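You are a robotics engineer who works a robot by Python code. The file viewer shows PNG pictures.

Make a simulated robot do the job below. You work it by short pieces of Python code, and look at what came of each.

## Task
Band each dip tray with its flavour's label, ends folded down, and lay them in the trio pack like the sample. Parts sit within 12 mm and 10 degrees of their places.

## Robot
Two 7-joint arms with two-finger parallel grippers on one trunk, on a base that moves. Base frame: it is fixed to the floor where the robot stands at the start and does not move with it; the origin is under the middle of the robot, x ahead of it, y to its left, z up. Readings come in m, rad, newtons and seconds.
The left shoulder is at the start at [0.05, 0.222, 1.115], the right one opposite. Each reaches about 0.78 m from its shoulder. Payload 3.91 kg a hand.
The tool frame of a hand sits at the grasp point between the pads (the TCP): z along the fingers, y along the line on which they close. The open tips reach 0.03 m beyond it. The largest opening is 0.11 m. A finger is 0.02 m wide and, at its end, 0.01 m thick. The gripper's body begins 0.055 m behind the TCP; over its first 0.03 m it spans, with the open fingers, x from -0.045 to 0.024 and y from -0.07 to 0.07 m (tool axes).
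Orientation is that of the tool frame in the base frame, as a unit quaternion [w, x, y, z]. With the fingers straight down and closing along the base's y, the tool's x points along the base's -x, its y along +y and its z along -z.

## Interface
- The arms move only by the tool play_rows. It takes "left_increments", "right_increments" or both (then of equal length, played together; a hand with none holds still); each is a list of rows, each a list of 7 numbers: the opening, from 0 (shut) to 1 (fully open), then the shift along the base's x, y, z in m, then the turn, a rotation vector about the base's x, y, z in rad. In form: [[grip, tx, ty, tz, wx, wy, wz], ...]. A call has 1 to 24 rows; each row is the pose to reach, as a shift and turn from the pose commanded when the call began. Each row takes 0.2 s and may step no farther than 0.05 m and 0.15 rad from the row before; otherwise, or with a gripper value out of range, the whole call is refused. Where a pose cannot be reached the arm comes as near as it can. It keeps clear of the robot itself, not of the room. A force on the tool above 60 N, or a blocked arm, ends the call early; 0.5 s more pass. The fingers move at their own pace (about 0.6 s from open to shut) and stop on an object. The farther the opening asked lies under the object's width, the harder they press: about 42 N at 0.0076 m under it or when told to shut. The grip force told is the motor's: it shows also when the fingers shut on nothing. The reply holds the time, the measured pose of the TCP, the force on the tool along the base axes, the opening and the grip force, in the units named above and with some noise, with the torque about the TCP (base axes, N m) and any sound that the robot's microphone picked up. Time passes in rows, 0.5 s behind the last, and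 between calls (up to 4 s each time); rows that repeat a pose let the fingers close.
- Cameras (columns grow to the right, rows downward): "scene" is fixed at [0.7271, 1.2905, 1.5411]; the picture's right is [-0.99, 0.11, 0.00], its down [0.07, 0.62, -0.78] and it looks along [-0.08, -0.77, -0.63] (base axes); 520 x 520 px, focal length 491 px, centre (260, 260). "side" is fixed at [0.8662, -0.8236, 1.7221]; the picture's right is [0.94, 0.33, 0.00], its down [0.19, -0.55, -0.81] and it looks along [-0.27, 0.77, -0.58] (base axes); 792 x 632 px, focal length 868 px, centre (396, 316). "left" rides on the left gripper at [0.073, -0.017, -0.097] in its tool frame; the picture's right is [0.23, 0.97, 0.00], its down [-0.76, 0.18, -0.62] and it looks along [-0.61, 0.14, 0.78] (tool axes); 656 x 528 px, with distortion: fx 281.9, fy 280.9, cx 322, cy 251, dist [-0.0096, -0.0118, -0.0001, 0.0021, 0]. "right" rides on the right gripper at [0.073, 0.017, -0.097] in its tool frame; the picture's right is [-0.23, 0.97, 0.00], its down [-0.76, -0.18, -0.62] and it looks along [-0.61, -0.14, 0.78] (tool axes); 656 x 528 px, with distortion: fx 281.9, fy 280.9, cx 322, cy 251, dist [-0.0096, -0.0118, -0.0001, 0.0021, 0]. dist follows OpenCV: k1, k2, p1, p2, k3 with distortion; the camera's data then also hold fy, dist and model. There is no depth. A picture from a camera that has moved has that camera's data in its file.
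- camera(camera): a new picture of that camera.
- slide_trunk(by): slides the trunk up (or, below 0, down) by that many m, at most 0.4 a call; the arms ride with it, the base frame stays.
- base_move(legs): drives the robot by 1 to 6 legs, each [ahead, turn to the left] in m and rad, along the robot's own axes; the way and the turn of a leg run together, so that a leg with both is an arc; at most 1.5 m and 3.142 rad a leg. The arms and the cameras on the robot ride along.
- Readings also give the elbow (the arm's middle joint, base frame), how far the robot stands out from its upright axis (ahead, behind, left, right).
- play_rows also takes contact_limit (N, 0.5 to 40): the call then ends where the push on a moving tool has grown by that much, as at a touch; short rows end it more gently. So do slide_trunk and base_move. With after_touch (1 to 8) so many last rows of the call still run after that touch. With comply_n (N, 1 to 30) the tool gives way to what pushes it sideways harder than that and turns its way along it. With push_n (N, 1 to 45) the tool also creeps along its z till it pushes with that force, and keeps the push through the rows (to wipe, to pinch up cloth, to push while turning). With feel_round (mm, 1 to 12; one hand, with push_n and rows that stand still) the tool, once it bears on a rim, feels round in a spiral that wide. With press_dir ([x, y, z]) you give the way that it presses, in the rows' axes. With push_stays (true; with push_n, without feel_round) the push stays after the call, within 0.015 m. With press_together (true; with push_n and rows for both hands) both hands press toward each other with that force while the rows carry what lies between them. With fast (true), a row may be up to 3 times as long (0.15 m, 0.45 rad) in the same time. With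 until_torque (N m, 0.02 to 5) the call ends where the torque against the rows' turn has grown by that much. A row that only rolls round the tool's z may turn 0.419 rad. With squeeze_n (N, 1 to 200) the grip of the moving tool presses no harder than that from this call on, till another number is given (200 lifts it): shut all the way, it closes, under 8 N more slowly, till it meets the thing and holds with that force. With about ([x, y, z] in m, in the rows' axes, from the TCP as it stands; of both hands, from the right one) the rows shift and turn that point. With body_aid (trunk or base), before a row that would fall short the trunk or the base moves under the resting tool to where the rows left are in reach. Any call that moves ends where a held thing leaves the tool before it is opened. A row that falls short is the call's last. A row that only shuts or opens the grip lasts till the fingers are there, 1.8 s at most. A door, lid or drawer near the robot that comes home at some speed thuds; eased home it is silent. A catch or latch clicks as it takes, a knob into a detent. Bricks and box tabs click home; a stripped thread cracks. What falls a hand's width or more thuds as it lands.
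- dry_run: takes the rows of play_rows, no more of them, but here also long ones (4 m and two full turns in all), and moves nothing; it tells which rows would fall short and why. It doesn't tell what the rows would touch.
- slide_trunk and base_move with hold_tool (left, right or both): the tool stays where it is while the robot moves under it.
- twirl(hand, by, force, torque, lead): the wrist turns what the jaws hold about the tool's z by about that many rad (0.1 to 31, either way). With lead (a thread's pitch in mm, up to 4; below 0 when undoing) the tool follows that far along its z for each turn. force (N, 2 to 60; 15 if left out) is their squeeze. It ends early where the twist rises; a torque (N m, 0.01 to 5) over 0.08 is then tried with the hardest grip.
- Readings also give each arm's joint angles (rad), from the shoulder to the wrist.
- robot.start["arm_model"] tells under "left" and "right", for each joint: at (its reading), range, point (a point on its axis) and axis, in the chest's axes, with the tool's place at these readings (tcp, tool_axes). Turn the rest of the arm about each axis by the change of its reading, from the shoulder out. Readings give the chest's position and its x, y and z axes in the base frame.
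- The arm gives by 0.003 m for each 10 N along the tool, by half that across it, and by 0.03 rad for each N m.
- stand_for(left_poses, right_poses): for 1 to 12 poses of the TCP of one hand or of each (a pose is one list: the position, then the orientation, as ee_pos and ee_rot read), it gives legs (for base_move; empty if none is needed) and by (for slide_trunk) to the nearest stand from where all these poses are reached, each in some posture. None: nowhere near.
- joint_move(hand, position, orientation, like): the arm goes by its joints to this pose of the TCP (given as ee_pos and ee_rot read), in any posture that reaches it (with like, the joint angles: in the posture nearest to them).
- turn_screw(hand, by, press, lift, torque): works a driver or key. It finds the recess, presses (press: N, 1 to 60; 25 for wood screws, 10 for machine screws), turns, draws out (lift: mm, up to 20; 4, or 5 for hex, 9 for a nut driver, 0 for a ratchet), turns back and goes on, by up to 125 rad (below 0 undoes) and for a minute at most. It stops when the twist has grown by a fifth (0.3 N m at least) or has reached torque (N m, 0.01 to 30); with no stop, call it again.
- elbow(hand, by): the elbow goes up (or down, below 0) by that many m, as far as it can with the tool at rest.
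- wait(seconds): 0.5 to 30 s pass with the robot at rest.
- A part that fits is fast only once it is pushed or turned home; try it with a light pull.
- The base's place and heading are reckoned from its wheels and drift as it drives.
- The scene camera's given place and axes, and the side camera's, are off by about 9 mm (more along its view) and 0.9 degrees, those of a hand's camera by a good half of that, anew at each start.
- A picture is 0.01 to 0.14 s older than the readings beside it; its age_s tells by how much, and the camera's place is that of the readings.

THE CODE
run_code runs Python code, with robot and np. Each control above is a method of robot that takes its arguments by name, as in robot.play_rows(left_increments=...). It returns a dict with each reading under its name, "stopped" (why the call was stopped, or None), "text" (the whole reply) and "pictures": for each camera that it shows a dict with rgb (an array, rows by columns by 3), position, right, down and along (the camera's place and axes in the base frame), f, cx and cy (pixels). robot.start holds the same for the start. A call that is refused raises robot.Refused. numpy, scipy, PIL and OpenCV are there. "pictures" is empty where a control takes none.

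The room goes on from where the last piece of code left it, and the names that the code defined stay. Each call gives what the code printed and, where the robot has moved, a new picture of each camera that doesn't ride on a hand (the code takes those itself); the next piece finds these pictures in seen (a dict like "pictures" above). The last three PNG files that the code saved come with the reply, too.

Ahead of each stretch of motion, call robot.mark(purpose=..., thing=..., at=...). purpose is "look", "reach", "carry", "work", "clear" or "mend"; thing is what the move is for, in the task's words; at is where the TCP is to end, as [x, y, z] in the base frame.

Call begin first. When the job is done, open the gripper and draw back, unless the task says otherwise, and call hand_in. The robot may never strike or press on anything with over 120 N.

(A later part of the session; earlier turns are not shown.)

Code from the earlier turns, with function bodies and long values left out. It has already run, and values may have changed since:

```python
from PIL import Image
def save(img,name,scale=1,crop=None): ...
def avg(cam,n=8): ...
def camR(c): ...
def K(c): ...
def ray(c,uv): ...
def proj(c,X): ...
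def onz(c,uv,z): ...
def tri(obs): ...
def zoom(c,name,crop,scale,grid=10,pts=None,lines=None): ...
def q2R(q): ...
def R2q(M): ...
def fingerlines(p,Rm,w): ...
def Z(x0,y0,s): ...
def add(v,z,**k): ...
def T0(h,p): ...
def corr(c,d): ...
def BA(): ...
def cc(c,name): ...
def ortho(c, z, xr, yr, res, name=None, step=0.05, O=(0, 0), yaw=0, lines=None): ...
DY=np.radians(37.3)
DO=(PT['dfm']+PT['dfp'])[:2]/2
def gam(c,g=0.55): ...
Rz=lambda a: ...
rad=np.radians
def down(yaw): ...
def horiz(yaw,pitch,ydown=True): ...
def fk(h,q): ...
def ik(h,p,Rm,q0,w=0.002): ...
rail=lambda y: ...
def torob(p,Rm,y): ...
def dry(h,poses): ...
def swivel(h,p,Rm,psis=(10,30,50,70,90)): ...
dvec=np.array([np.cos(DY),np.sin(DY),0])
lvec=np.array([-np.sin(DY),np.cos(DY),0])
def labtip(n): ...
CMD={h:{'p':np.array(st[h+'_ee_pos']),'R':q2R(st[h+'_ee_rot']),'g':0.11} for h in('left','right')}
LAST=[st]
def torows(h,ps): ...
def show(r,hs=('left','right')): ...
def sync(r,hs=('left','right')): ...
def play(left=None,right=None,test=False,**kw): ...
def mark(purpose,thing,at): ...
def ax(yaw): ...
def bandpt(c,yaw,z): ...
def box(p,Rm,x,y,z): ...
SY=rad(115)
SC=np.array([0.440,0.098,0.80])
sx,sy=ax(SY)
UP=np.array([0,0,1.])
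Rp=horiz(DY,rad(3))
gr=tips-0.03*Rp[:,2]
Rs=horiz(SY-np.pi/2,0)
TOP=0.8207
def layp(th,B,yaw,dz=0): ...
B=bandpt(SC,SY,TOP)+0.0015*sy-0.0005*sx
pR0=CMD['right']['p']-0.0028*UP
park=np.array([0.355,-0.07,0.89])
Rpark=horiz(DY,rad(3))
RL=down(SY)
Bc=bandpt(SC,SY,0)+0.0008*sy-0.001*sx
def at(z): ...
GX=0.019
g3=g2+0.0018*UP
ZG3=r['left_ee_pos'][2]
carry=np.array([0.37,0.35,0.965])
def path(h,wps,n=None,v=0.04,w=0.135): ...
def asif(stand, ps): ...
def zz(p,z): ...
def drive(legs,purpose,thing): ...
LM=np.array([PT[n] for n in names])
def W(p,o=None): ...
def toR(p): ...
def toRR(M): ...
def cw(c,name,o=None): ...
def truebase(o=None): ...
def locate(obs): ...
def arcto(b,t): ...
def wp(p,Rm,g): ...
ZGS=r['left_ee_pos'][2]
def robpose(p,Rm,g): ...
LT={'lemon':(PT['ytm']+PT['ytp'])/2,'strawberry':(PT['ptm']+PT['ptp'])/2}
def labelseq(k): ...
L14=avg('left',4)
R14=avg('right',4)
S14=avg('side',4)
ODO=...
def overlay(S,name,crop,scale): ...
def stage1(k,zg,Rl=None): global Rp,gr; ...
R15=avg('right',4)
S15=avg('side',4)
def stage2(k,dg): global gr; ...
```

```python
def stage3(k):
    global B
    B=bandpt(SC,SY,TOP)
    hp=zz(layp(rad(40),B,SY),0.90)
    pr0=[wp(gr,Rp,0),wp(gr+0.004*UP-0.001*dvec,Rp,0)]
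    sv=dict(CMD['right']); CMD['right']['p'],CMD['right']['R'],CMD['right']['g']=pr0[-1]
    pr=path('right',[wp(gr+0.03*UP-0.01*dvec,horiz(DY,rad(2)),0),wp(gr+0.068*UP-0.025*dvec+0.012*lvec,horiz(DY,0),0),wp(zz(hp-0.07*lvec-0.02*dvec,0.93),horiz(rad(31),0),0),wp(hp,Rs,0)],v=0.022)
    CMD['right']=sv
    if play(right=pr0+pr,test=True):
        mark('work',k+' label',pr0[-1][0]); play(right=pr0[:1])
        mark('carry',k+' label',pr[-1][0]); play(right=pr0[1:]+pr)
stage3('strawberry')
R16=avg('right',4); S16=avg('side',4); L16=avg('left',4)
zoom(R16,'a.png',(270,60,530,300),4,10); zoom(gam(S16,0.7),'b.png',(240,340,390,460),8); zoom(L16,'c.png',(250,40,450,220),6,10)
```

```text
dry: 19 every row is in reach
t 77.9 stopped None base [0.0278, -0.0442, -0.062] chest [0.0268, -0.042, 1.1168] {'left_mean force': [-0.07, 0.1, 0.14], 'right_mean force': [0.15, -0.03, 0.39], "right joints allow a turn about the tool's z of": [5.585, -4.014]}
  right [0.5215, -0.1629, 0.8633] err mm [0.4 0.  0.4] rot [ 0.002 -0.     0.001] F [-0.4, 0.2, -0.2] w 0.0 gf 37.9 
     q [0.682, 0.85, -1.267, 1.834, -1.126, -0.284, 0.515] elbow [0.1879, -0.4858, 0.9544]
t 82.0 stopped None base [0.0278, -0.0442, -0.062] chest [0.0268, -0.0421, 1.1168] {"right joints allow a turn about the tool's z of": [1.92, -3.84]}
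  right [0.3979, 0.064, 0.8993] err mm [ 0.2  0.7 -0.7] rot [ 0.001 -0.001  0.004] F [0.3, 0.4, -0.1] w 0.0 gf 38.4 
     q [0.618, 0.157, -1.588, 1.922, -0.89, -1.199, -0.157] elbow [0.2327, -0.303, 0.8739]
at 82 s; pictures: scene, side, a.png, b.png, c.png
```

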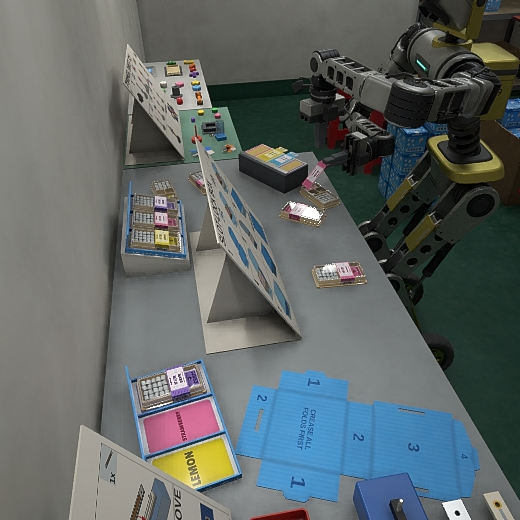

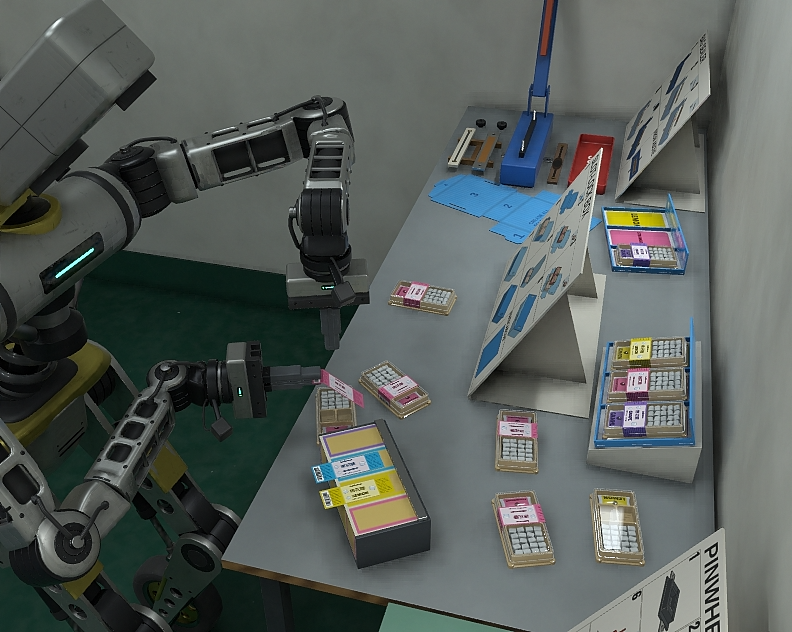

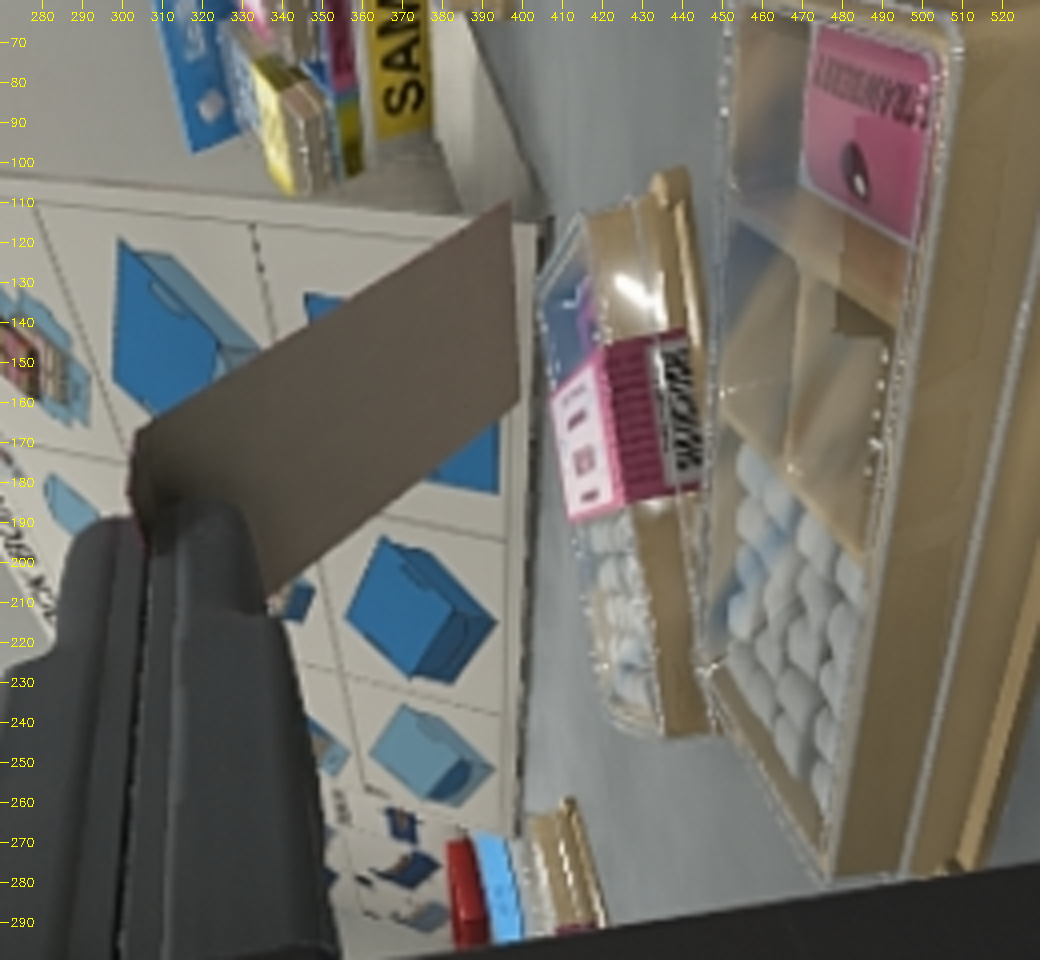

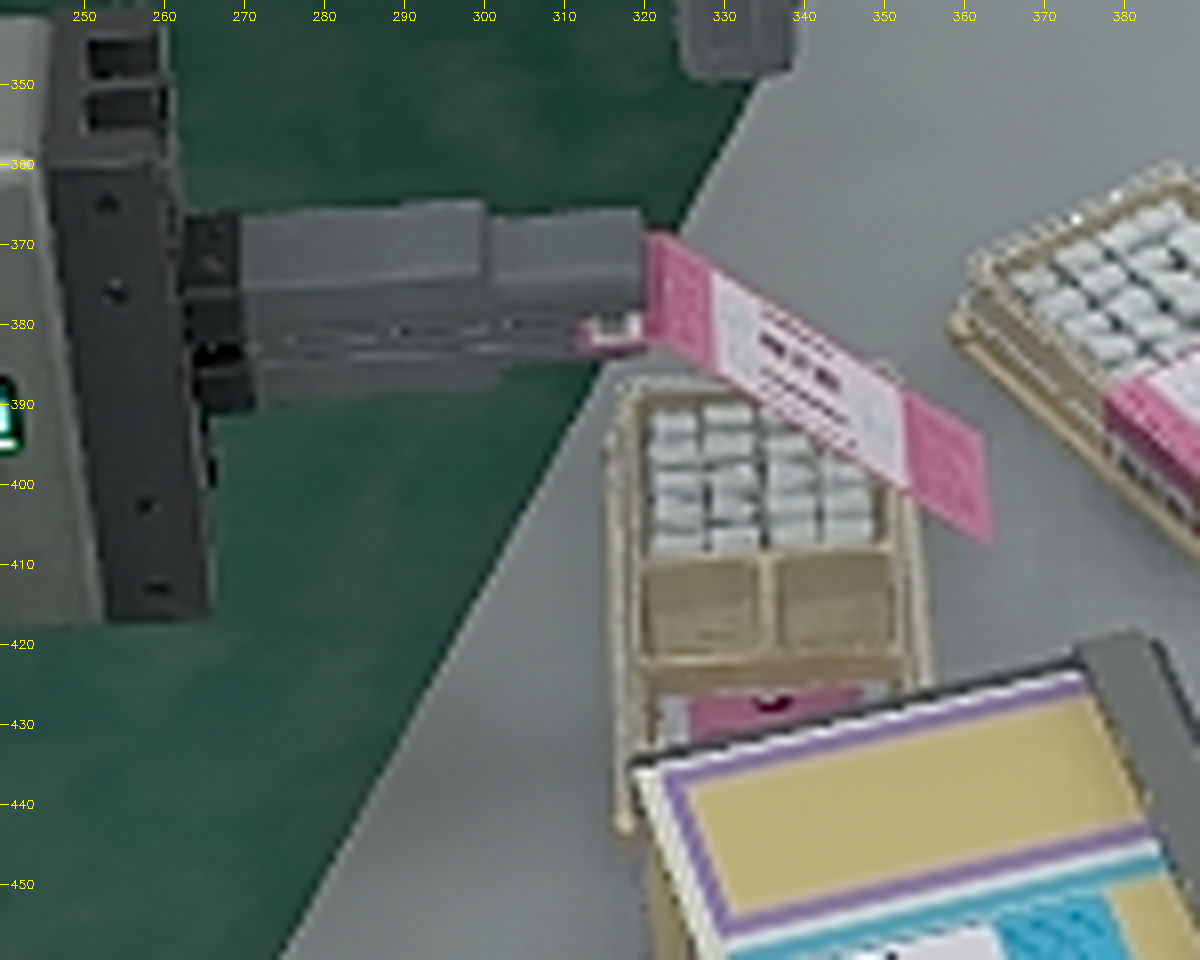

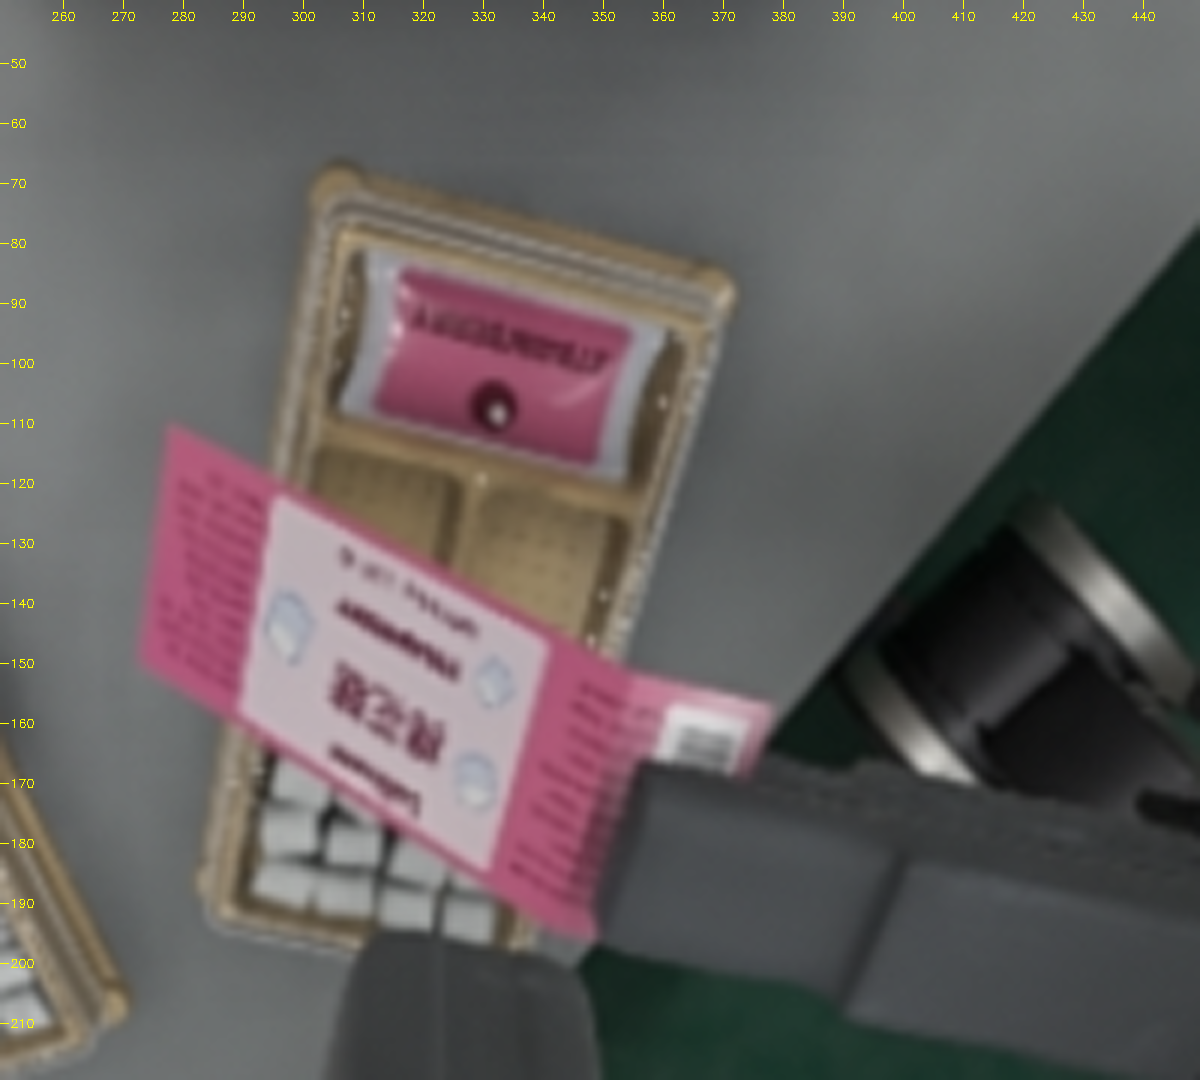

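```python
def meas(S,L,R,dS,dL,dR):
    Sx,Lx,Rx=cc(S,'side'),cw(L,'left'),cw(R,'right'); out={}
    pR=W(LAST[0]['right_ee_pos']); print('tcp tray',Rz(-SY)@(pR-SC))
    for n in ('ltm','lhm','lrm','lrp','x1'):
        o=[(c,z(*d[n])) for c,z,d in ((Sx,Z(240,340,8),dS),(Lx,Z(250,40,6),dL),(Rx,Z(270,60,4),dR)) if n in d]
        X,e=tri(o); out[n]=Rz(-SY)@(X-SC); print(n,out[n],e)
    print('x1,x2 side',[Rz(-SY)@(onz(Sx,Z(240,340,8)(*dS[n]),0.819)[0]-SC) for n in('x1','x2')],'first tray',[Rz(-SY)@(onz(Sx,Z(240,340,8)(*p),0.819)[0]-SC) for p in((773,659),(771,563))])
    d=out['lhm']-out['lrm']; print('sag',np.degrees(np.arctan2(d[2],d[1])))
meas(S16,L16,R16,dict(ltm=(578,353),lhm=(662,345),lrm=(992,549),lrp=(984,436),x1=(770,657),x2=(766,553)),dict(ltm=(776,704),lhm=(633,672),lrm=(170,422),lrp=(137,663),x1=(476,474)),dict(lhm=(136,429),lrm=(511,199),lrp=(521,397),x1=(806,256)))
```

```text
tcp tray [-0.0114  0.0495  0.0993]
ltm [-0.0274  0.0333  0.0992] [array([-0.3, -0.1]), array([-0.6, -0.4])]
lhm [-0.0281  0.0172  0.1009] [array([ 0.2, -0.5]), array([ 0.7, -0.7]), array([ 0.9, -0. ])]
lrm [-0.0278 -0.0411  0.046 ] [array([-0.2, -0.9]), array([-0.2, -0.7]), array([ 1.5, -1.2])]
lrp [ 0.0039 -0.0418  0.0466] [array([-0.3, -0.8]), array([-0.4, -1.4]), array([0.9, 0.2])]
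x1 [-0.0247  0.0013  0.0207] [array([ 0.1, -1.1]), array([ 0.2, -1.1]), array([ 2.6, -0.9])]
x1,x2 side [array([-0.0254,  0.0016,  0.019 ]), array([0.0044, 0.001 , 0.019 ])] first tray [array([-0.026 ,  0.0011,  0.019 ]), array([0.0014, 0.0002, 0.019 ])]
sag 43.24358319895353
at 82 s; pictures: none, as the robot has not moved
```

```python
def stage4(k,dx,dy,sag):
    global B,pR0
    B=bandpt(SC,SY,TOP)+dy*sy+dx*sx
    pR0=layp(0,B,SY,-0.0003)
    pr=path('right',[wp(layp(rad(sag),B,SY,0.005),Rs,0)],n=3)+[wp(layp(rad(t),B,SY),Rs,0) for t in np.linspace(sag-2,4,6)]+[wp(pR0,Rs,0)]
    pl=path('left',[(toR(zz(B,TOP+0.03+0.02)),None,0.0)],n=len(pr))
    if play(pl,pr,test=True):
        mark('carry',k+' label',pr[-1][0]); play(pl,pr)
    look()
def look():
    Rr=avg('right',3); Ss=avg('side',4); Ll=avg('left',4)
    zoom(gam(Rr,0.7),'a.png',(250,80,450,280),4,10)
    ims=[ortho(c,TOP,(-0.07,0.07),(-0.06,0.06),0.0002,None,0.01,SC,SY) for c in (cw(Ll,'left'),cc(Ss,'side'))]
    Image.fromarray(np.hstack(ims)).save('c.png')
stage4('strawberry',0.0005,0.0023,43)
```

```text
dry: 10 every row is in reach
t 84.9 stopped None base [0.0278, -0.0442, -0.062] chest [0.0268, -0.042, 1.117] {"left joints allow a turn about the tool's z of": [3.142, -2.793], "right joints allow a turn about the tool's z of": [2.618, -3.84]}
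  left [0.4393, 0.0836, 0.8711] err mm [-1.4 -0.2  0.4] rot [ 0.001 -0.006  0.   ] F [-0.1, -0.3, 1.3] w 0.0 gf 6.5 
     q [1.59, 0.737, -1.782, 1.937, -1.634, 1.381, 0.134] elbow [0.3342, 0.3514, 1.1187]
  right [0.3843, 0.0573, 0.8198] err mm [ 1.6  0.5 -0.6] rot [ 0.002  0.    -0.003] F [-0.1, 0.6, -1.1] w 0.0 gf 37.8 
     q [0.522, 0.175, -1.679, 1.724, -1.103, -1.161, 0.08] elbow [0.2098, -0.3072, 0.8574]
at 85 s; pictures: scene, side, a.png, c.png
```

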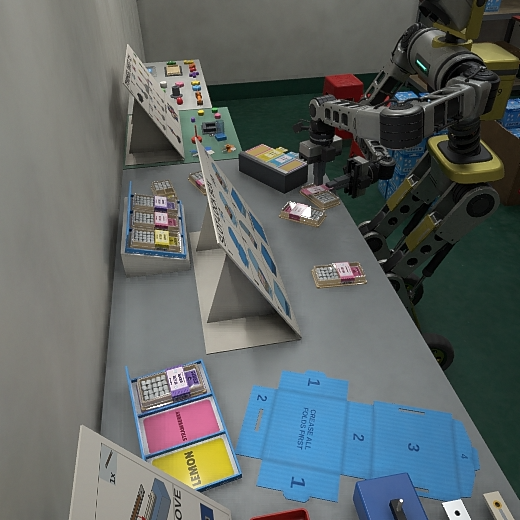

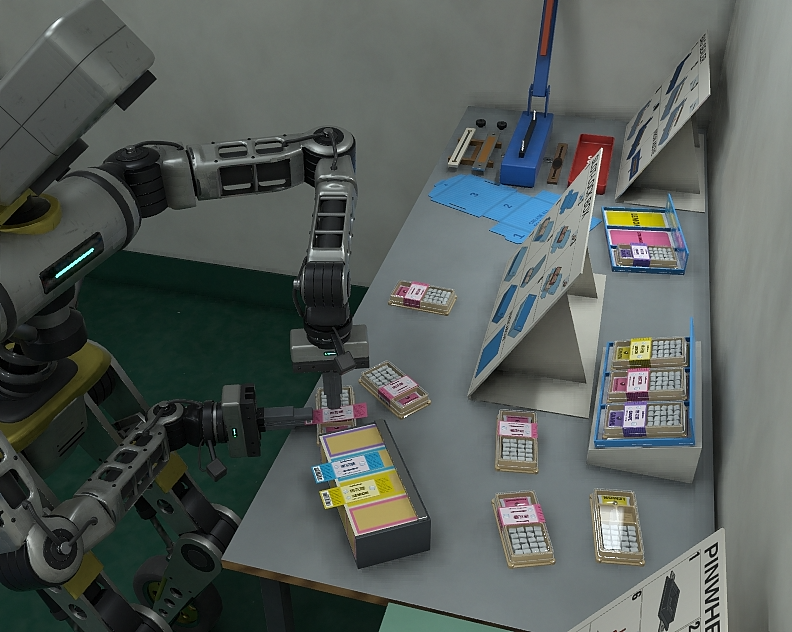

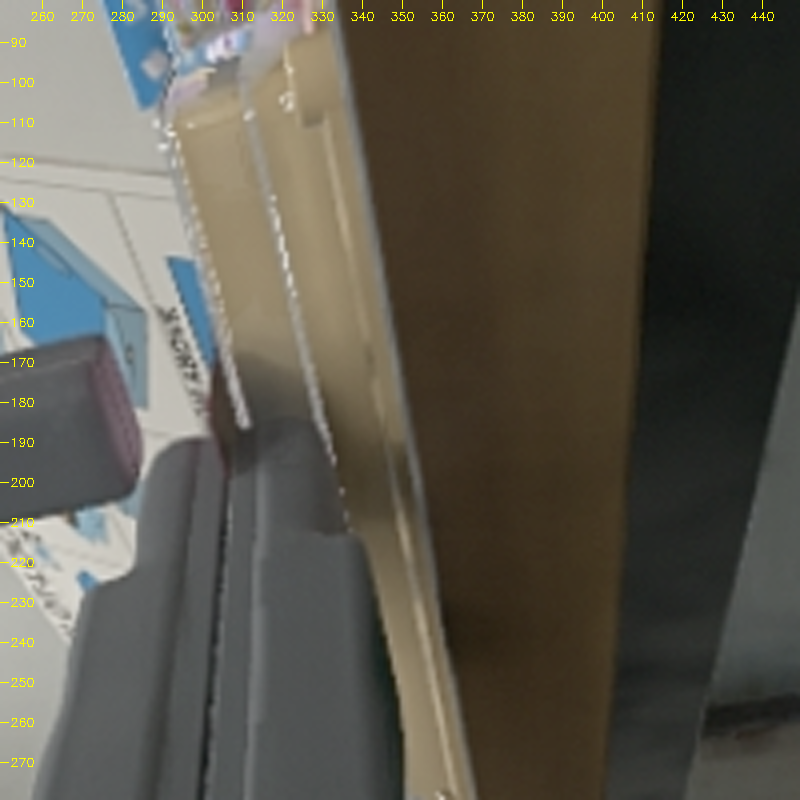

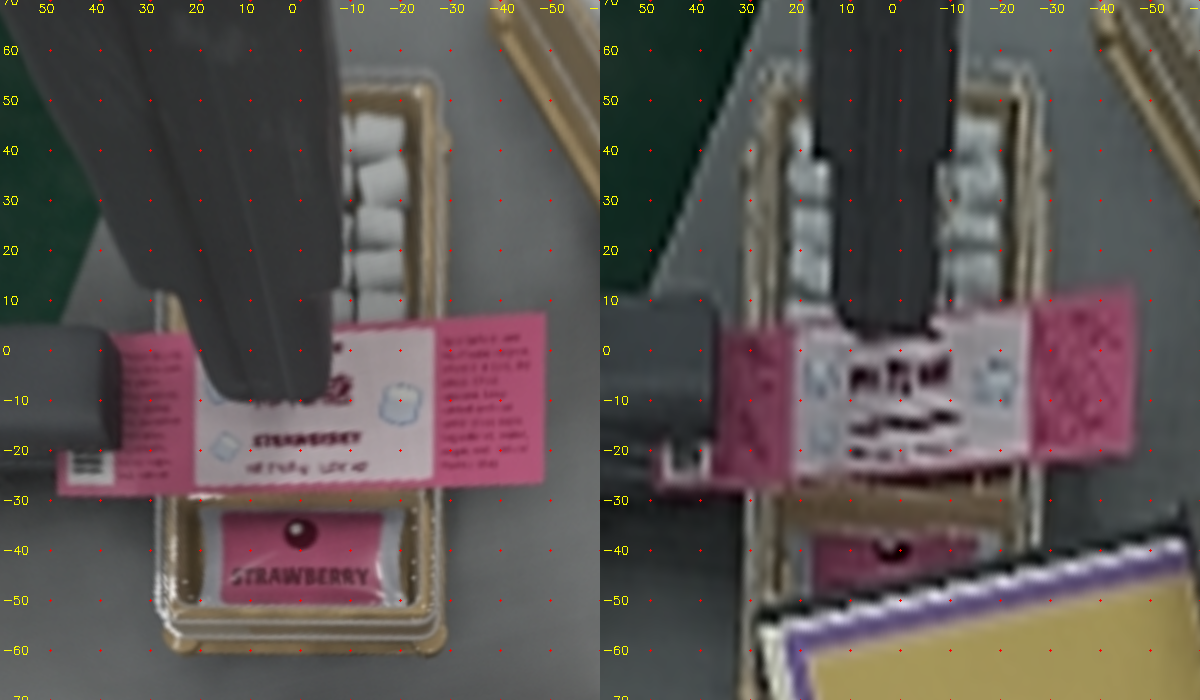

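```python
def press(k,d):
    global pR0
    pR0=pR0+d
    pp=zz(B,TOP+0.03-0.0028); Rl=CMD['left']['R']
    mark('work',k+' label',toR(pp))
    play([(toR(pp+h*UP),Rl,0) for h in (0.016,0.009,0.005,0.002,0.0)],[wp(pR0,Rs,0)])
    look()
press('strawberry',0.0009*UP+0.001*sy)
```

```text
t 86.2 stopped None base [0.0278, -0.0442, -0.062] chest [0.0266, -0.042, 1.1157] {"left joints allow a turn about the tool's z of": [3.142, -2.793], "right joints allow a turn about the tool's z of": [2.618, -3.84]}
  left [0.4401, 0.0831, 0.8499] err mm [-0.6 -0.7  2. ] rot [ 0.001 -0.006  0.   ] F [-1.7, 0.9, 7.7] w 0.0 gf 5.6 
     q [1.55, 0.728, -1.801, 1.92, -1.677, 1.346, 0.134] elbow [0.3409, 0.3435, 1.1074]
  right [0.3822, 0.0577, 0.8206] err mm [ 0.4  1.3 -0.7] rot [-0.     0.002 -0.003] F [1.6, 0.2, -2.5] w 0.0 gf 38.3 
     q [0.52, 0.176, -1.679, 1.73, -1.1, -1.162, 0.073] elbow [0.2098, -0.3072, 0.8574]
at 86 s; pictures: scene, side, a.png, c.png
```

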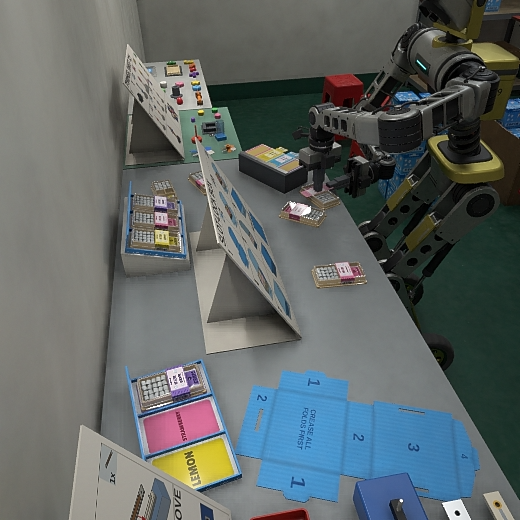

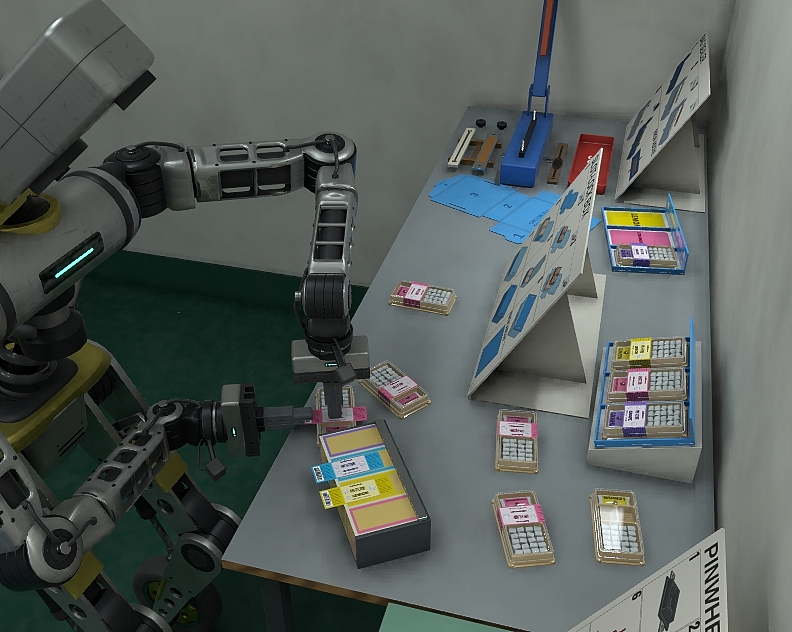

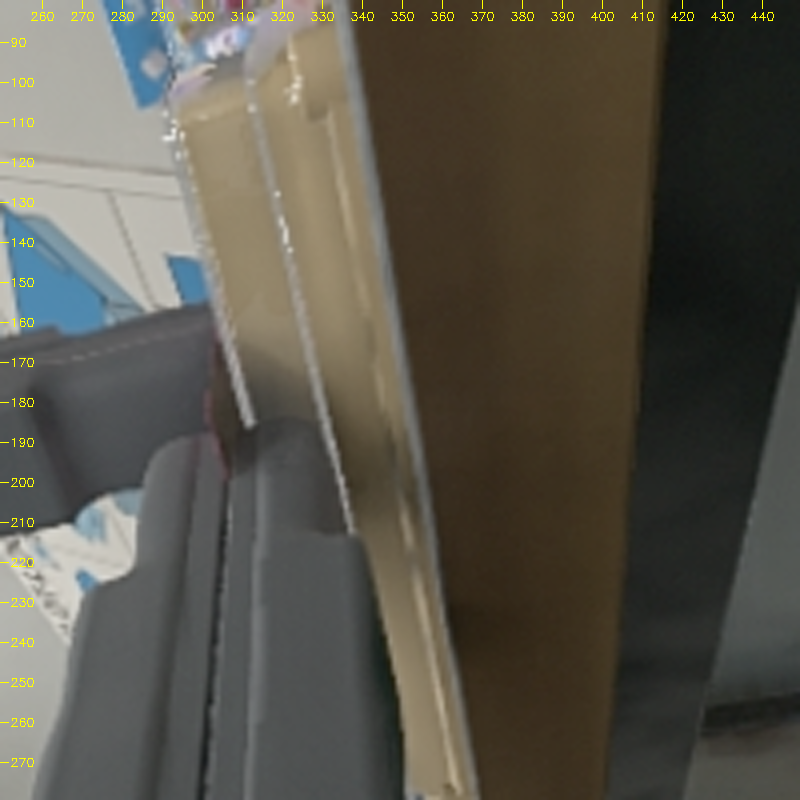

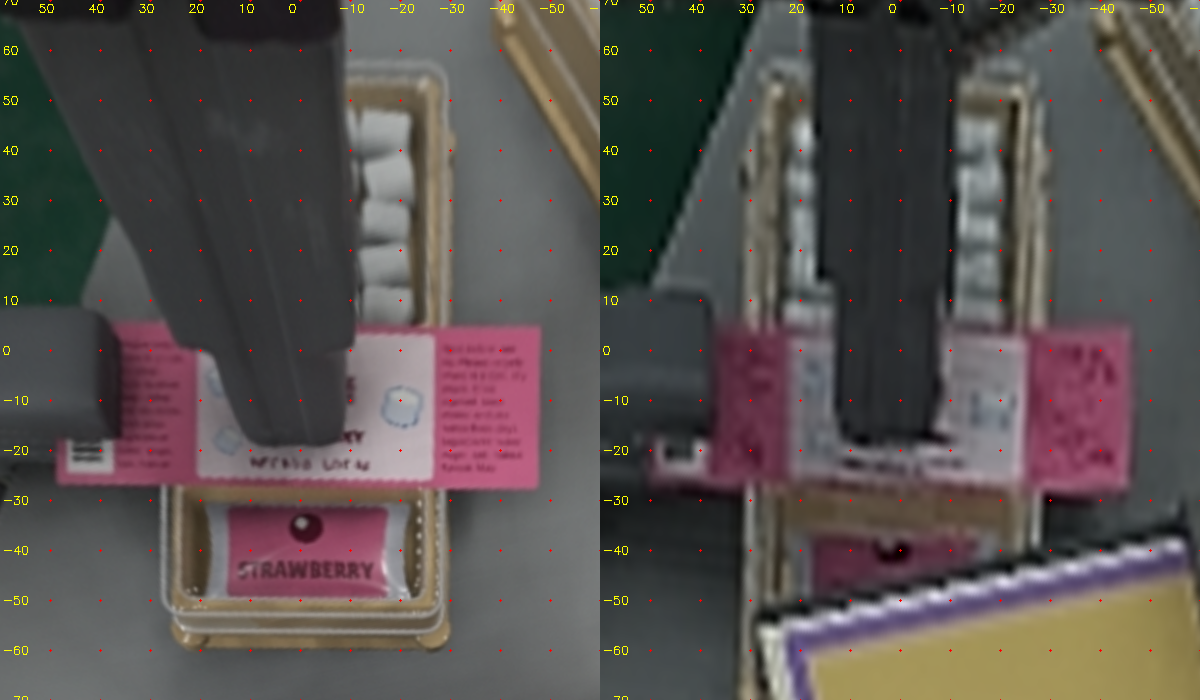

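```python
def fold(k,dx,dy):
    global Bc
    pr=[wp(pR0,Rs,0.008)]; CMD['right']['g']=0.008
    pr+=path('right',[wp(pR0+0.028*sy,Rs,0.008),wp(pR0+0.045*sy+0.03*UP-0.03*sx,horiz(rad(28),0),0.012),robpose(park,Rpark,0.016)],n=9)
    if not play(right=pr,test=True): return
    mark('clear',k+' label',pr[-1][0]); play(right=pr)
    Bc=bandpt(SC,SY,0)+dy*sy+dx*sx
    mark('work',k+' label',toR(at(0.806)))
    play([wp(at(TOP+0.005),RL,0.004),wp(at(TOP+0.009),RL,0.035),wp(at(TOP+0.009),RL,0.068),wp(at(TOP+0.005),RL,0.068)])
    play(path('left',[wp(at(0.806),RL,0.068)],n=5),contact_limit=8)
    look()
fold('strawberry',0.0,0.0016)
```

```text
dry: 10 every row is in reach
t 89.1 stopped None base [0.0278, -0.0442, -0.062] chest [0.0266, -0.0421, 1.1157] {"right joints allow a turn about the tool's z of": [5.585, -3.491]}
  right [0.3778, -0.136, 0.8908] err mm [0.  0.1 0.8] rot [0.001 0.003 0.001] F [0.1, -0.1, 0.1] w 0.0171 gf 0.1 
     q [0.717, 1.0, -1.669, 2.332, -1.052, -0.822, 0.258] elbow [0.1636, -0.5124, 0.9824]
t 90.4 stopped None base [0.0278, -0.0442, -0.062] chest [0.0271, -0.042, 1.1157] {"left joints allow a turn about the tool's z of": [3.142, -2.793]}
  left [0.4425, 0.084, 0.8543] err mm [ 0.9  0.4 -1.4] rot [0.002 0.003 0.   ] F [-0.2, -1.2, -0.1] w 0.0684 gf 0.2 
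     q [1.557, 0.728, -1.791, 1.916, -1.66, 1.36, 0.127] elbow [0.3392, 0.3458, 1.109]
t 91.9 stopped None base [0.0278, -0.0442, -0.062] chest [0.0274, -0.0407, 1.1163] {"left joints allow a turn about the tool's z of": [3.142, -2.793]}
  left [0.4416, 0.0834, 0.836] err mm [ 0.  -0.2 -0. ] rot [0.002 0.003 0.   ] F [0.3, 0.6, 0.0] w 0.0684 gf 0.1 
     q [1.532, 0.712, -1.831, 1.895, -1.691, 1.312, 0.129] elbow [0.343, 0.3434, 1.1009]
at 92 s; pictures: scene, side, a.png, c.png
```

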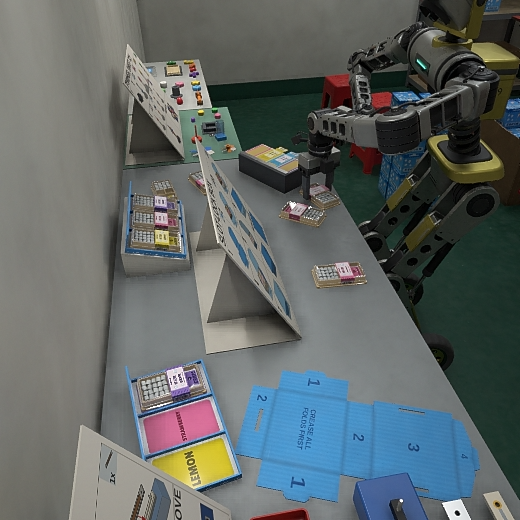

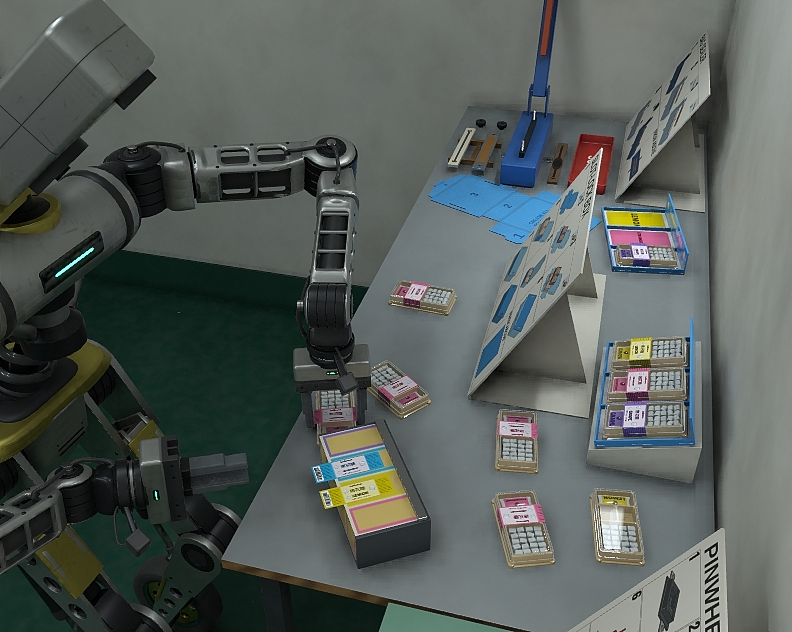

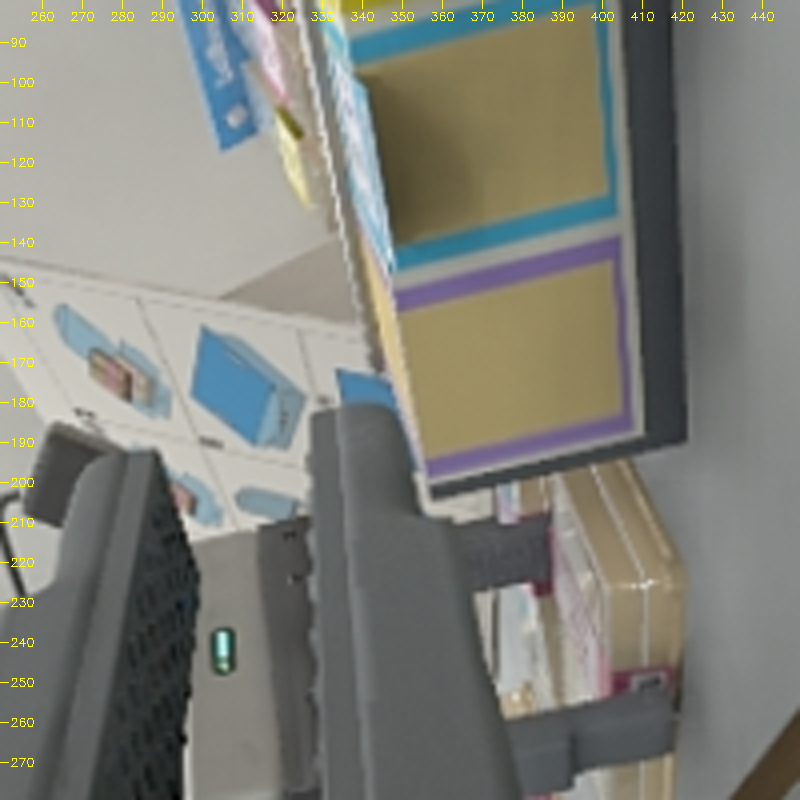

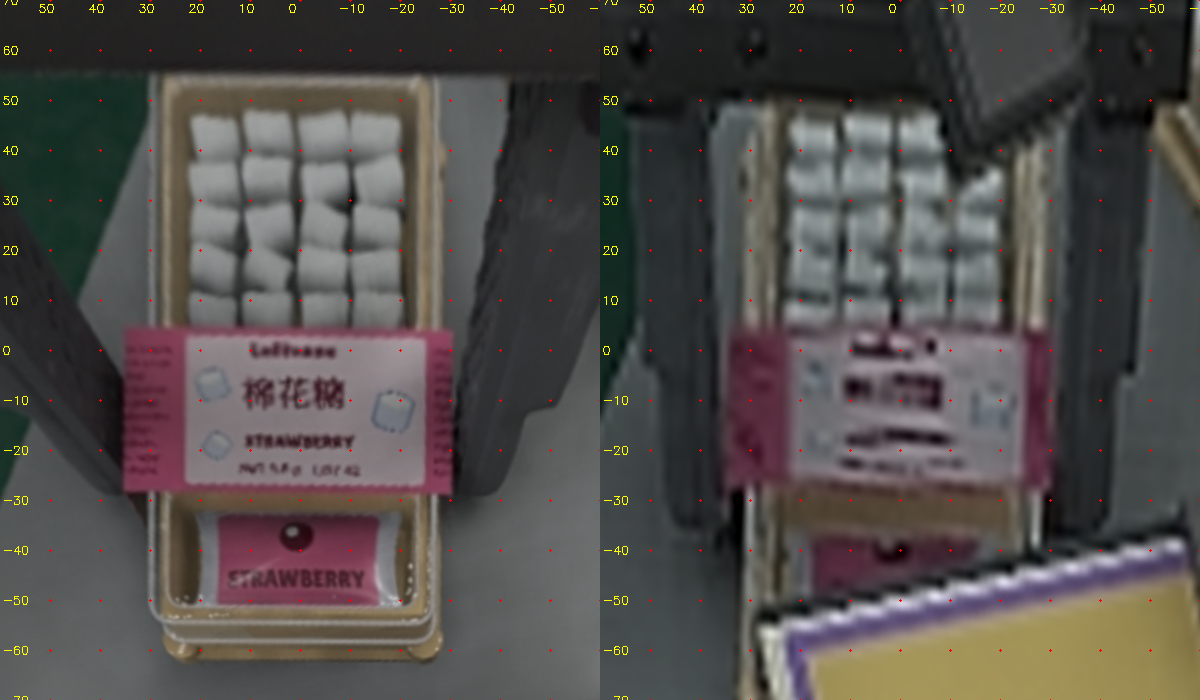

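```python
def crimp(k):
    global g3,ZG3
    mark('work',k+' label',toR(at(0.806)))
    play([wp(at(0.806),RL,0.0)],squeeze_n=6)
    g3=at(0.8122)+(GX+0.012)*sx
    mark('reach',k+' dip tray',toR(g3))
    CMD['left']['g']=0.074
    r=play([wp(at(0.806),RL,0.074)]+path('left',[wp(g3,RL,0.072)],n=3)+[wp(g3,RL,0)],squeeze_n=16)
    ZG3=r['left_ee_pos'][2]
    Rr=avg('right',6); Ll=avg('left',6)
    zoom(gam(Rr,0.7),'a.png',(350,170,440,300),7,10); zoom(gam(Ll,0.6),'c.png',(230,10,450,280),4,10)
crimp('strawberry')
```

```text
t 93.0 stopped None base [0.0278, -0.0442, -0.062] chest [0.0274, -0.0407, 1.1163] {'left_mean force': [-0.04, -0.1, 0.24], 'right_mean force': [0.05, -0.04, -0.2], "left joints allow a turn about the tool's z of": [3.142, -2.793], 'heard': 'thud'}
  left [0.4416, 0.0833, 0.836] err mm [ 0.  -0.3 -0. ] rot [0.002 0.003 0.   ] F [0.5, -0.1, 0.7] w 0.0639 gf 4.7 
     q [1.532, 0.712, -1.831, 1.895, -1.691, 1.312, 0.129] elbow [0.343, 0.3434, 1.1009]
t 95.5 stopped None base [0.0278, -0.0442, -0.062] chest [0.0274, -0.0407, 1.1163] {"left joints allow a turn about the tool's z of": [3.142, -2.793]}
  left [0.4286, 0.1102, 0.842] err mm [ 0.1 -1.6 -0.2] rot [-0.001 -0.002  0.   ] F [0.4, -0.2, -0.1] w 0.056 gf 16.0 
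     q [1.548, 0.827, -1.836, 1.986, -1.703, 1.318, 0.108] elbow [0.3179, 0.3691, 1.1062]
at 96 s; pictures: scene, side, a.png, c.png
```

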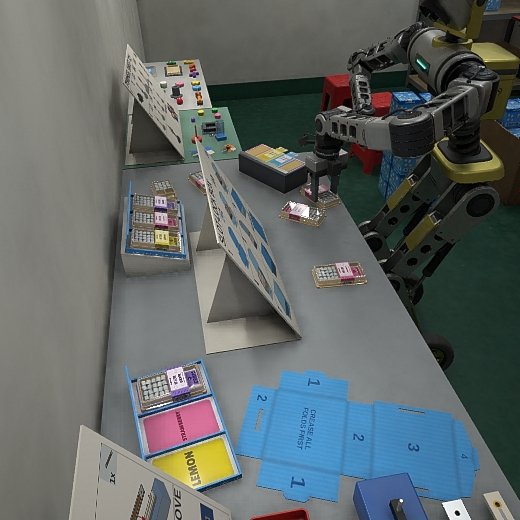

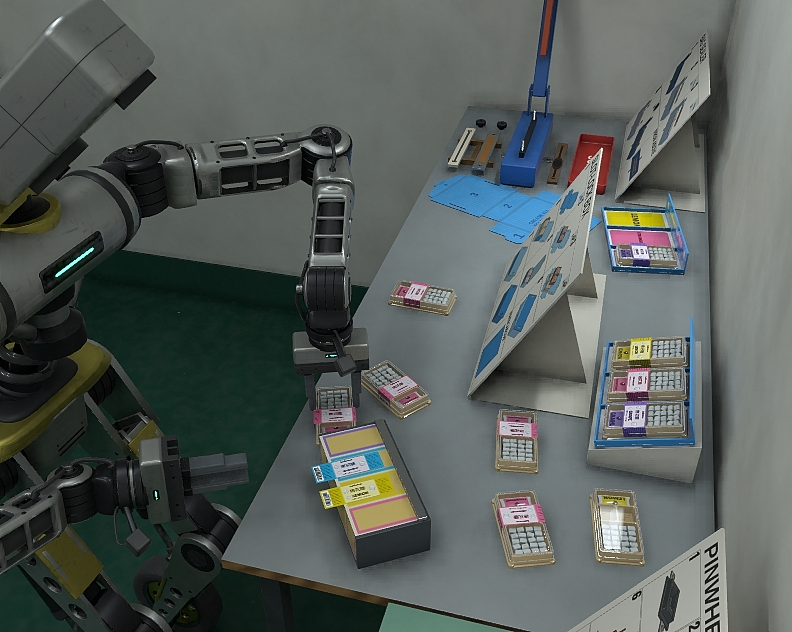

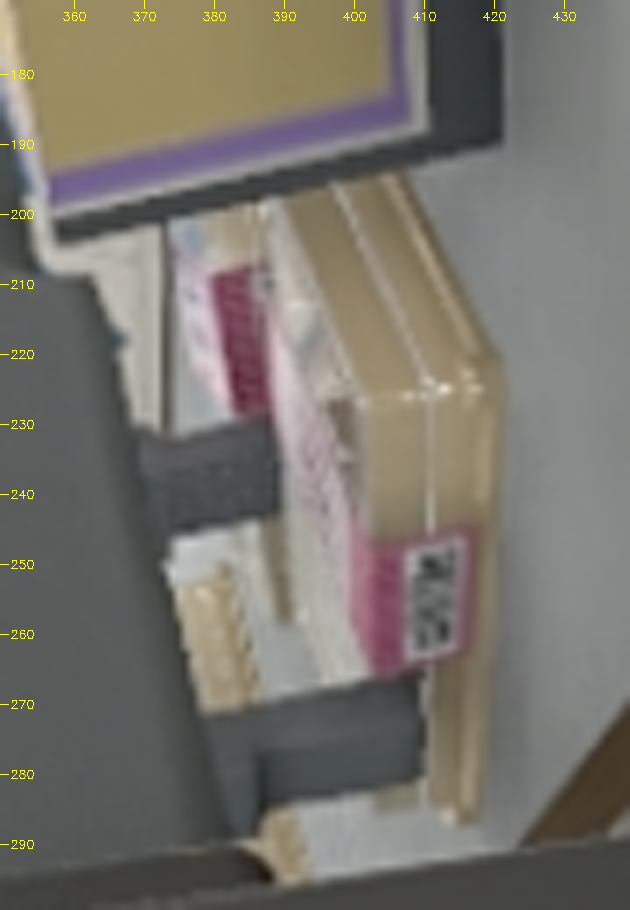

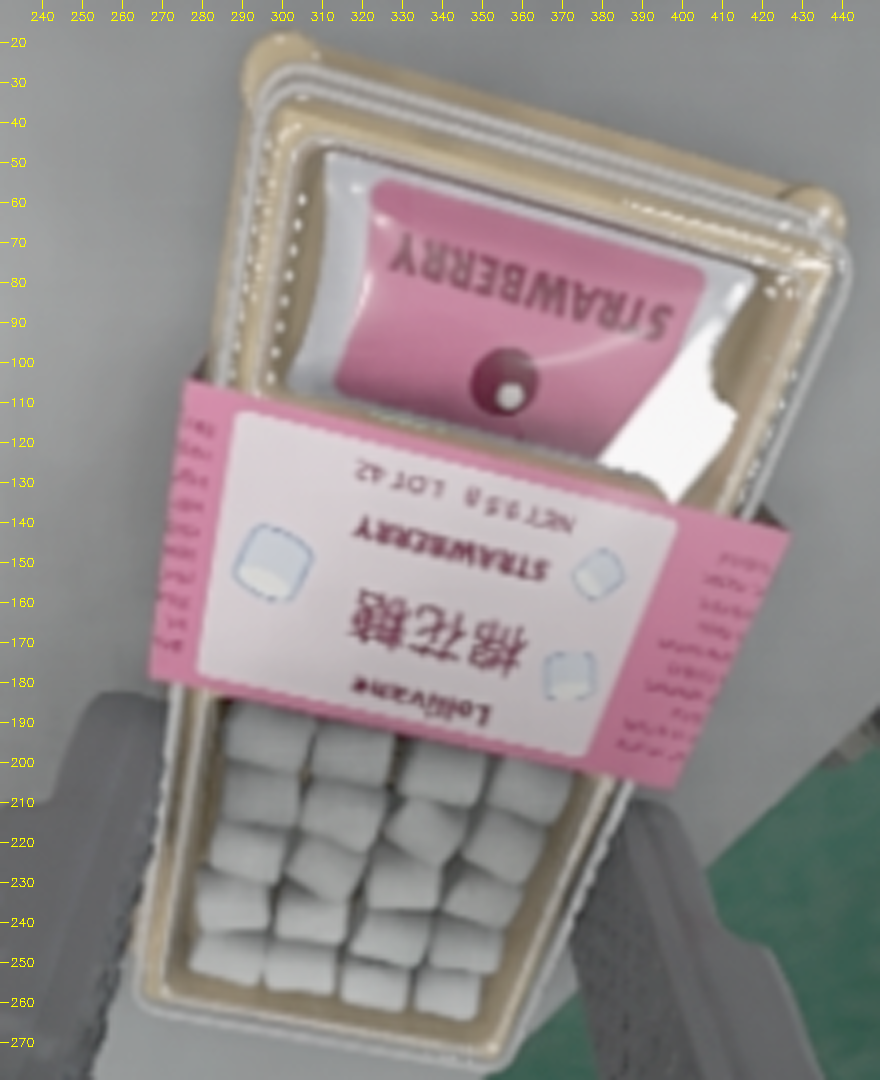

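```python
def topack(k,tgt):
    pl=path('left',[wp(g3+0.045*UP,RL,0),robpose(carry,down(rad(103)),0)],v=0.035)
    mark('carry',k+' dip tray',pl[-1][0]); r=play(pl)
    if r['stopped'] or r['left_grip_width']<0.05: return
    b=truebase(); a=rad(-91.7)-b[2]; s=0.15
    c=s*np.sinc(a/2/np.pi); b1=np.array([b[0]+c*np.cos(b[2]+a/2),b[1]+c*np.sin(b[2]+a/2),b[2]+a])
    l2=arcto(b1,tgt); print(b1,l2)
    r=drive([[s,a],l2],'carry',k+' dip tray'); sync(r)
topack('strawberry',(0.10,0.88))
ODO_A=ODO.copy(); ODO=np.array([0.004,0.009,-0.0376])
L17=avg('left',4); S17=avg('side',4)
zoom(L17,'a.png',(0,0,656,400),2,20,pts=proj(cw(L17,'left'),LM))
```

```text
t 97.7 stopped None base [0.0278, -0.0442, -0.062] chest [0.0274, -0.0407, 1.1163] {"left joints allow a turn about the tool's z of": [2.269, -3.665]}
  left [0.4177, 0.2822, 0.9643] err mm [-1.1 -0.  -0.7] rot [-0.002 -0.006 -0.001] F [-1.1, -0.3, -0.2] w 0.0559 gf 15.8 
     q [1.756, 1.363, -1.644, 2.025, -1.491, 1.646, -0.679] elbow [0.1893, 0.457, 1.1308]
[ 0.1216 -0.1422 -1.6005] [np.float64(-1.022883189352132), np.float64(0.10152377620333652)]
aim [ 0.099  0.878 -1.501]
t 106.9 stopped None base [0.0618, 0.8762, -1.471] chest [0.0604, 0.8782, 1.1167] {}
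  left [0.443, 0.5449, 0.9637] err mm [-3.9  2.  -1.3] rot [-0.006 -0.001  0.001] F [0.2, -0.1, -0.1] w 0.0559 gf 16.4 
     q [1.754, 1.361, -1.644, 2.026, -1.492, 1.644, -0.677] elbow [0.5811, 0.798, 1.1284]
  right [0.0247, 0.5172, 0.8901] err mm [-2.8  1.2  0.1] rot [ 0.004 -0.001  0.002] F [-0.6, 0.4, 0.6] w 0.0171 gf 0.1 
     q [0.714, 0.998, -1.667, 2.33, -1.056, -0.82, 0.26] elbow [-0.3839, 0.6695, 0.9807]
at 107 s; pictures: scene, side, a.png
```

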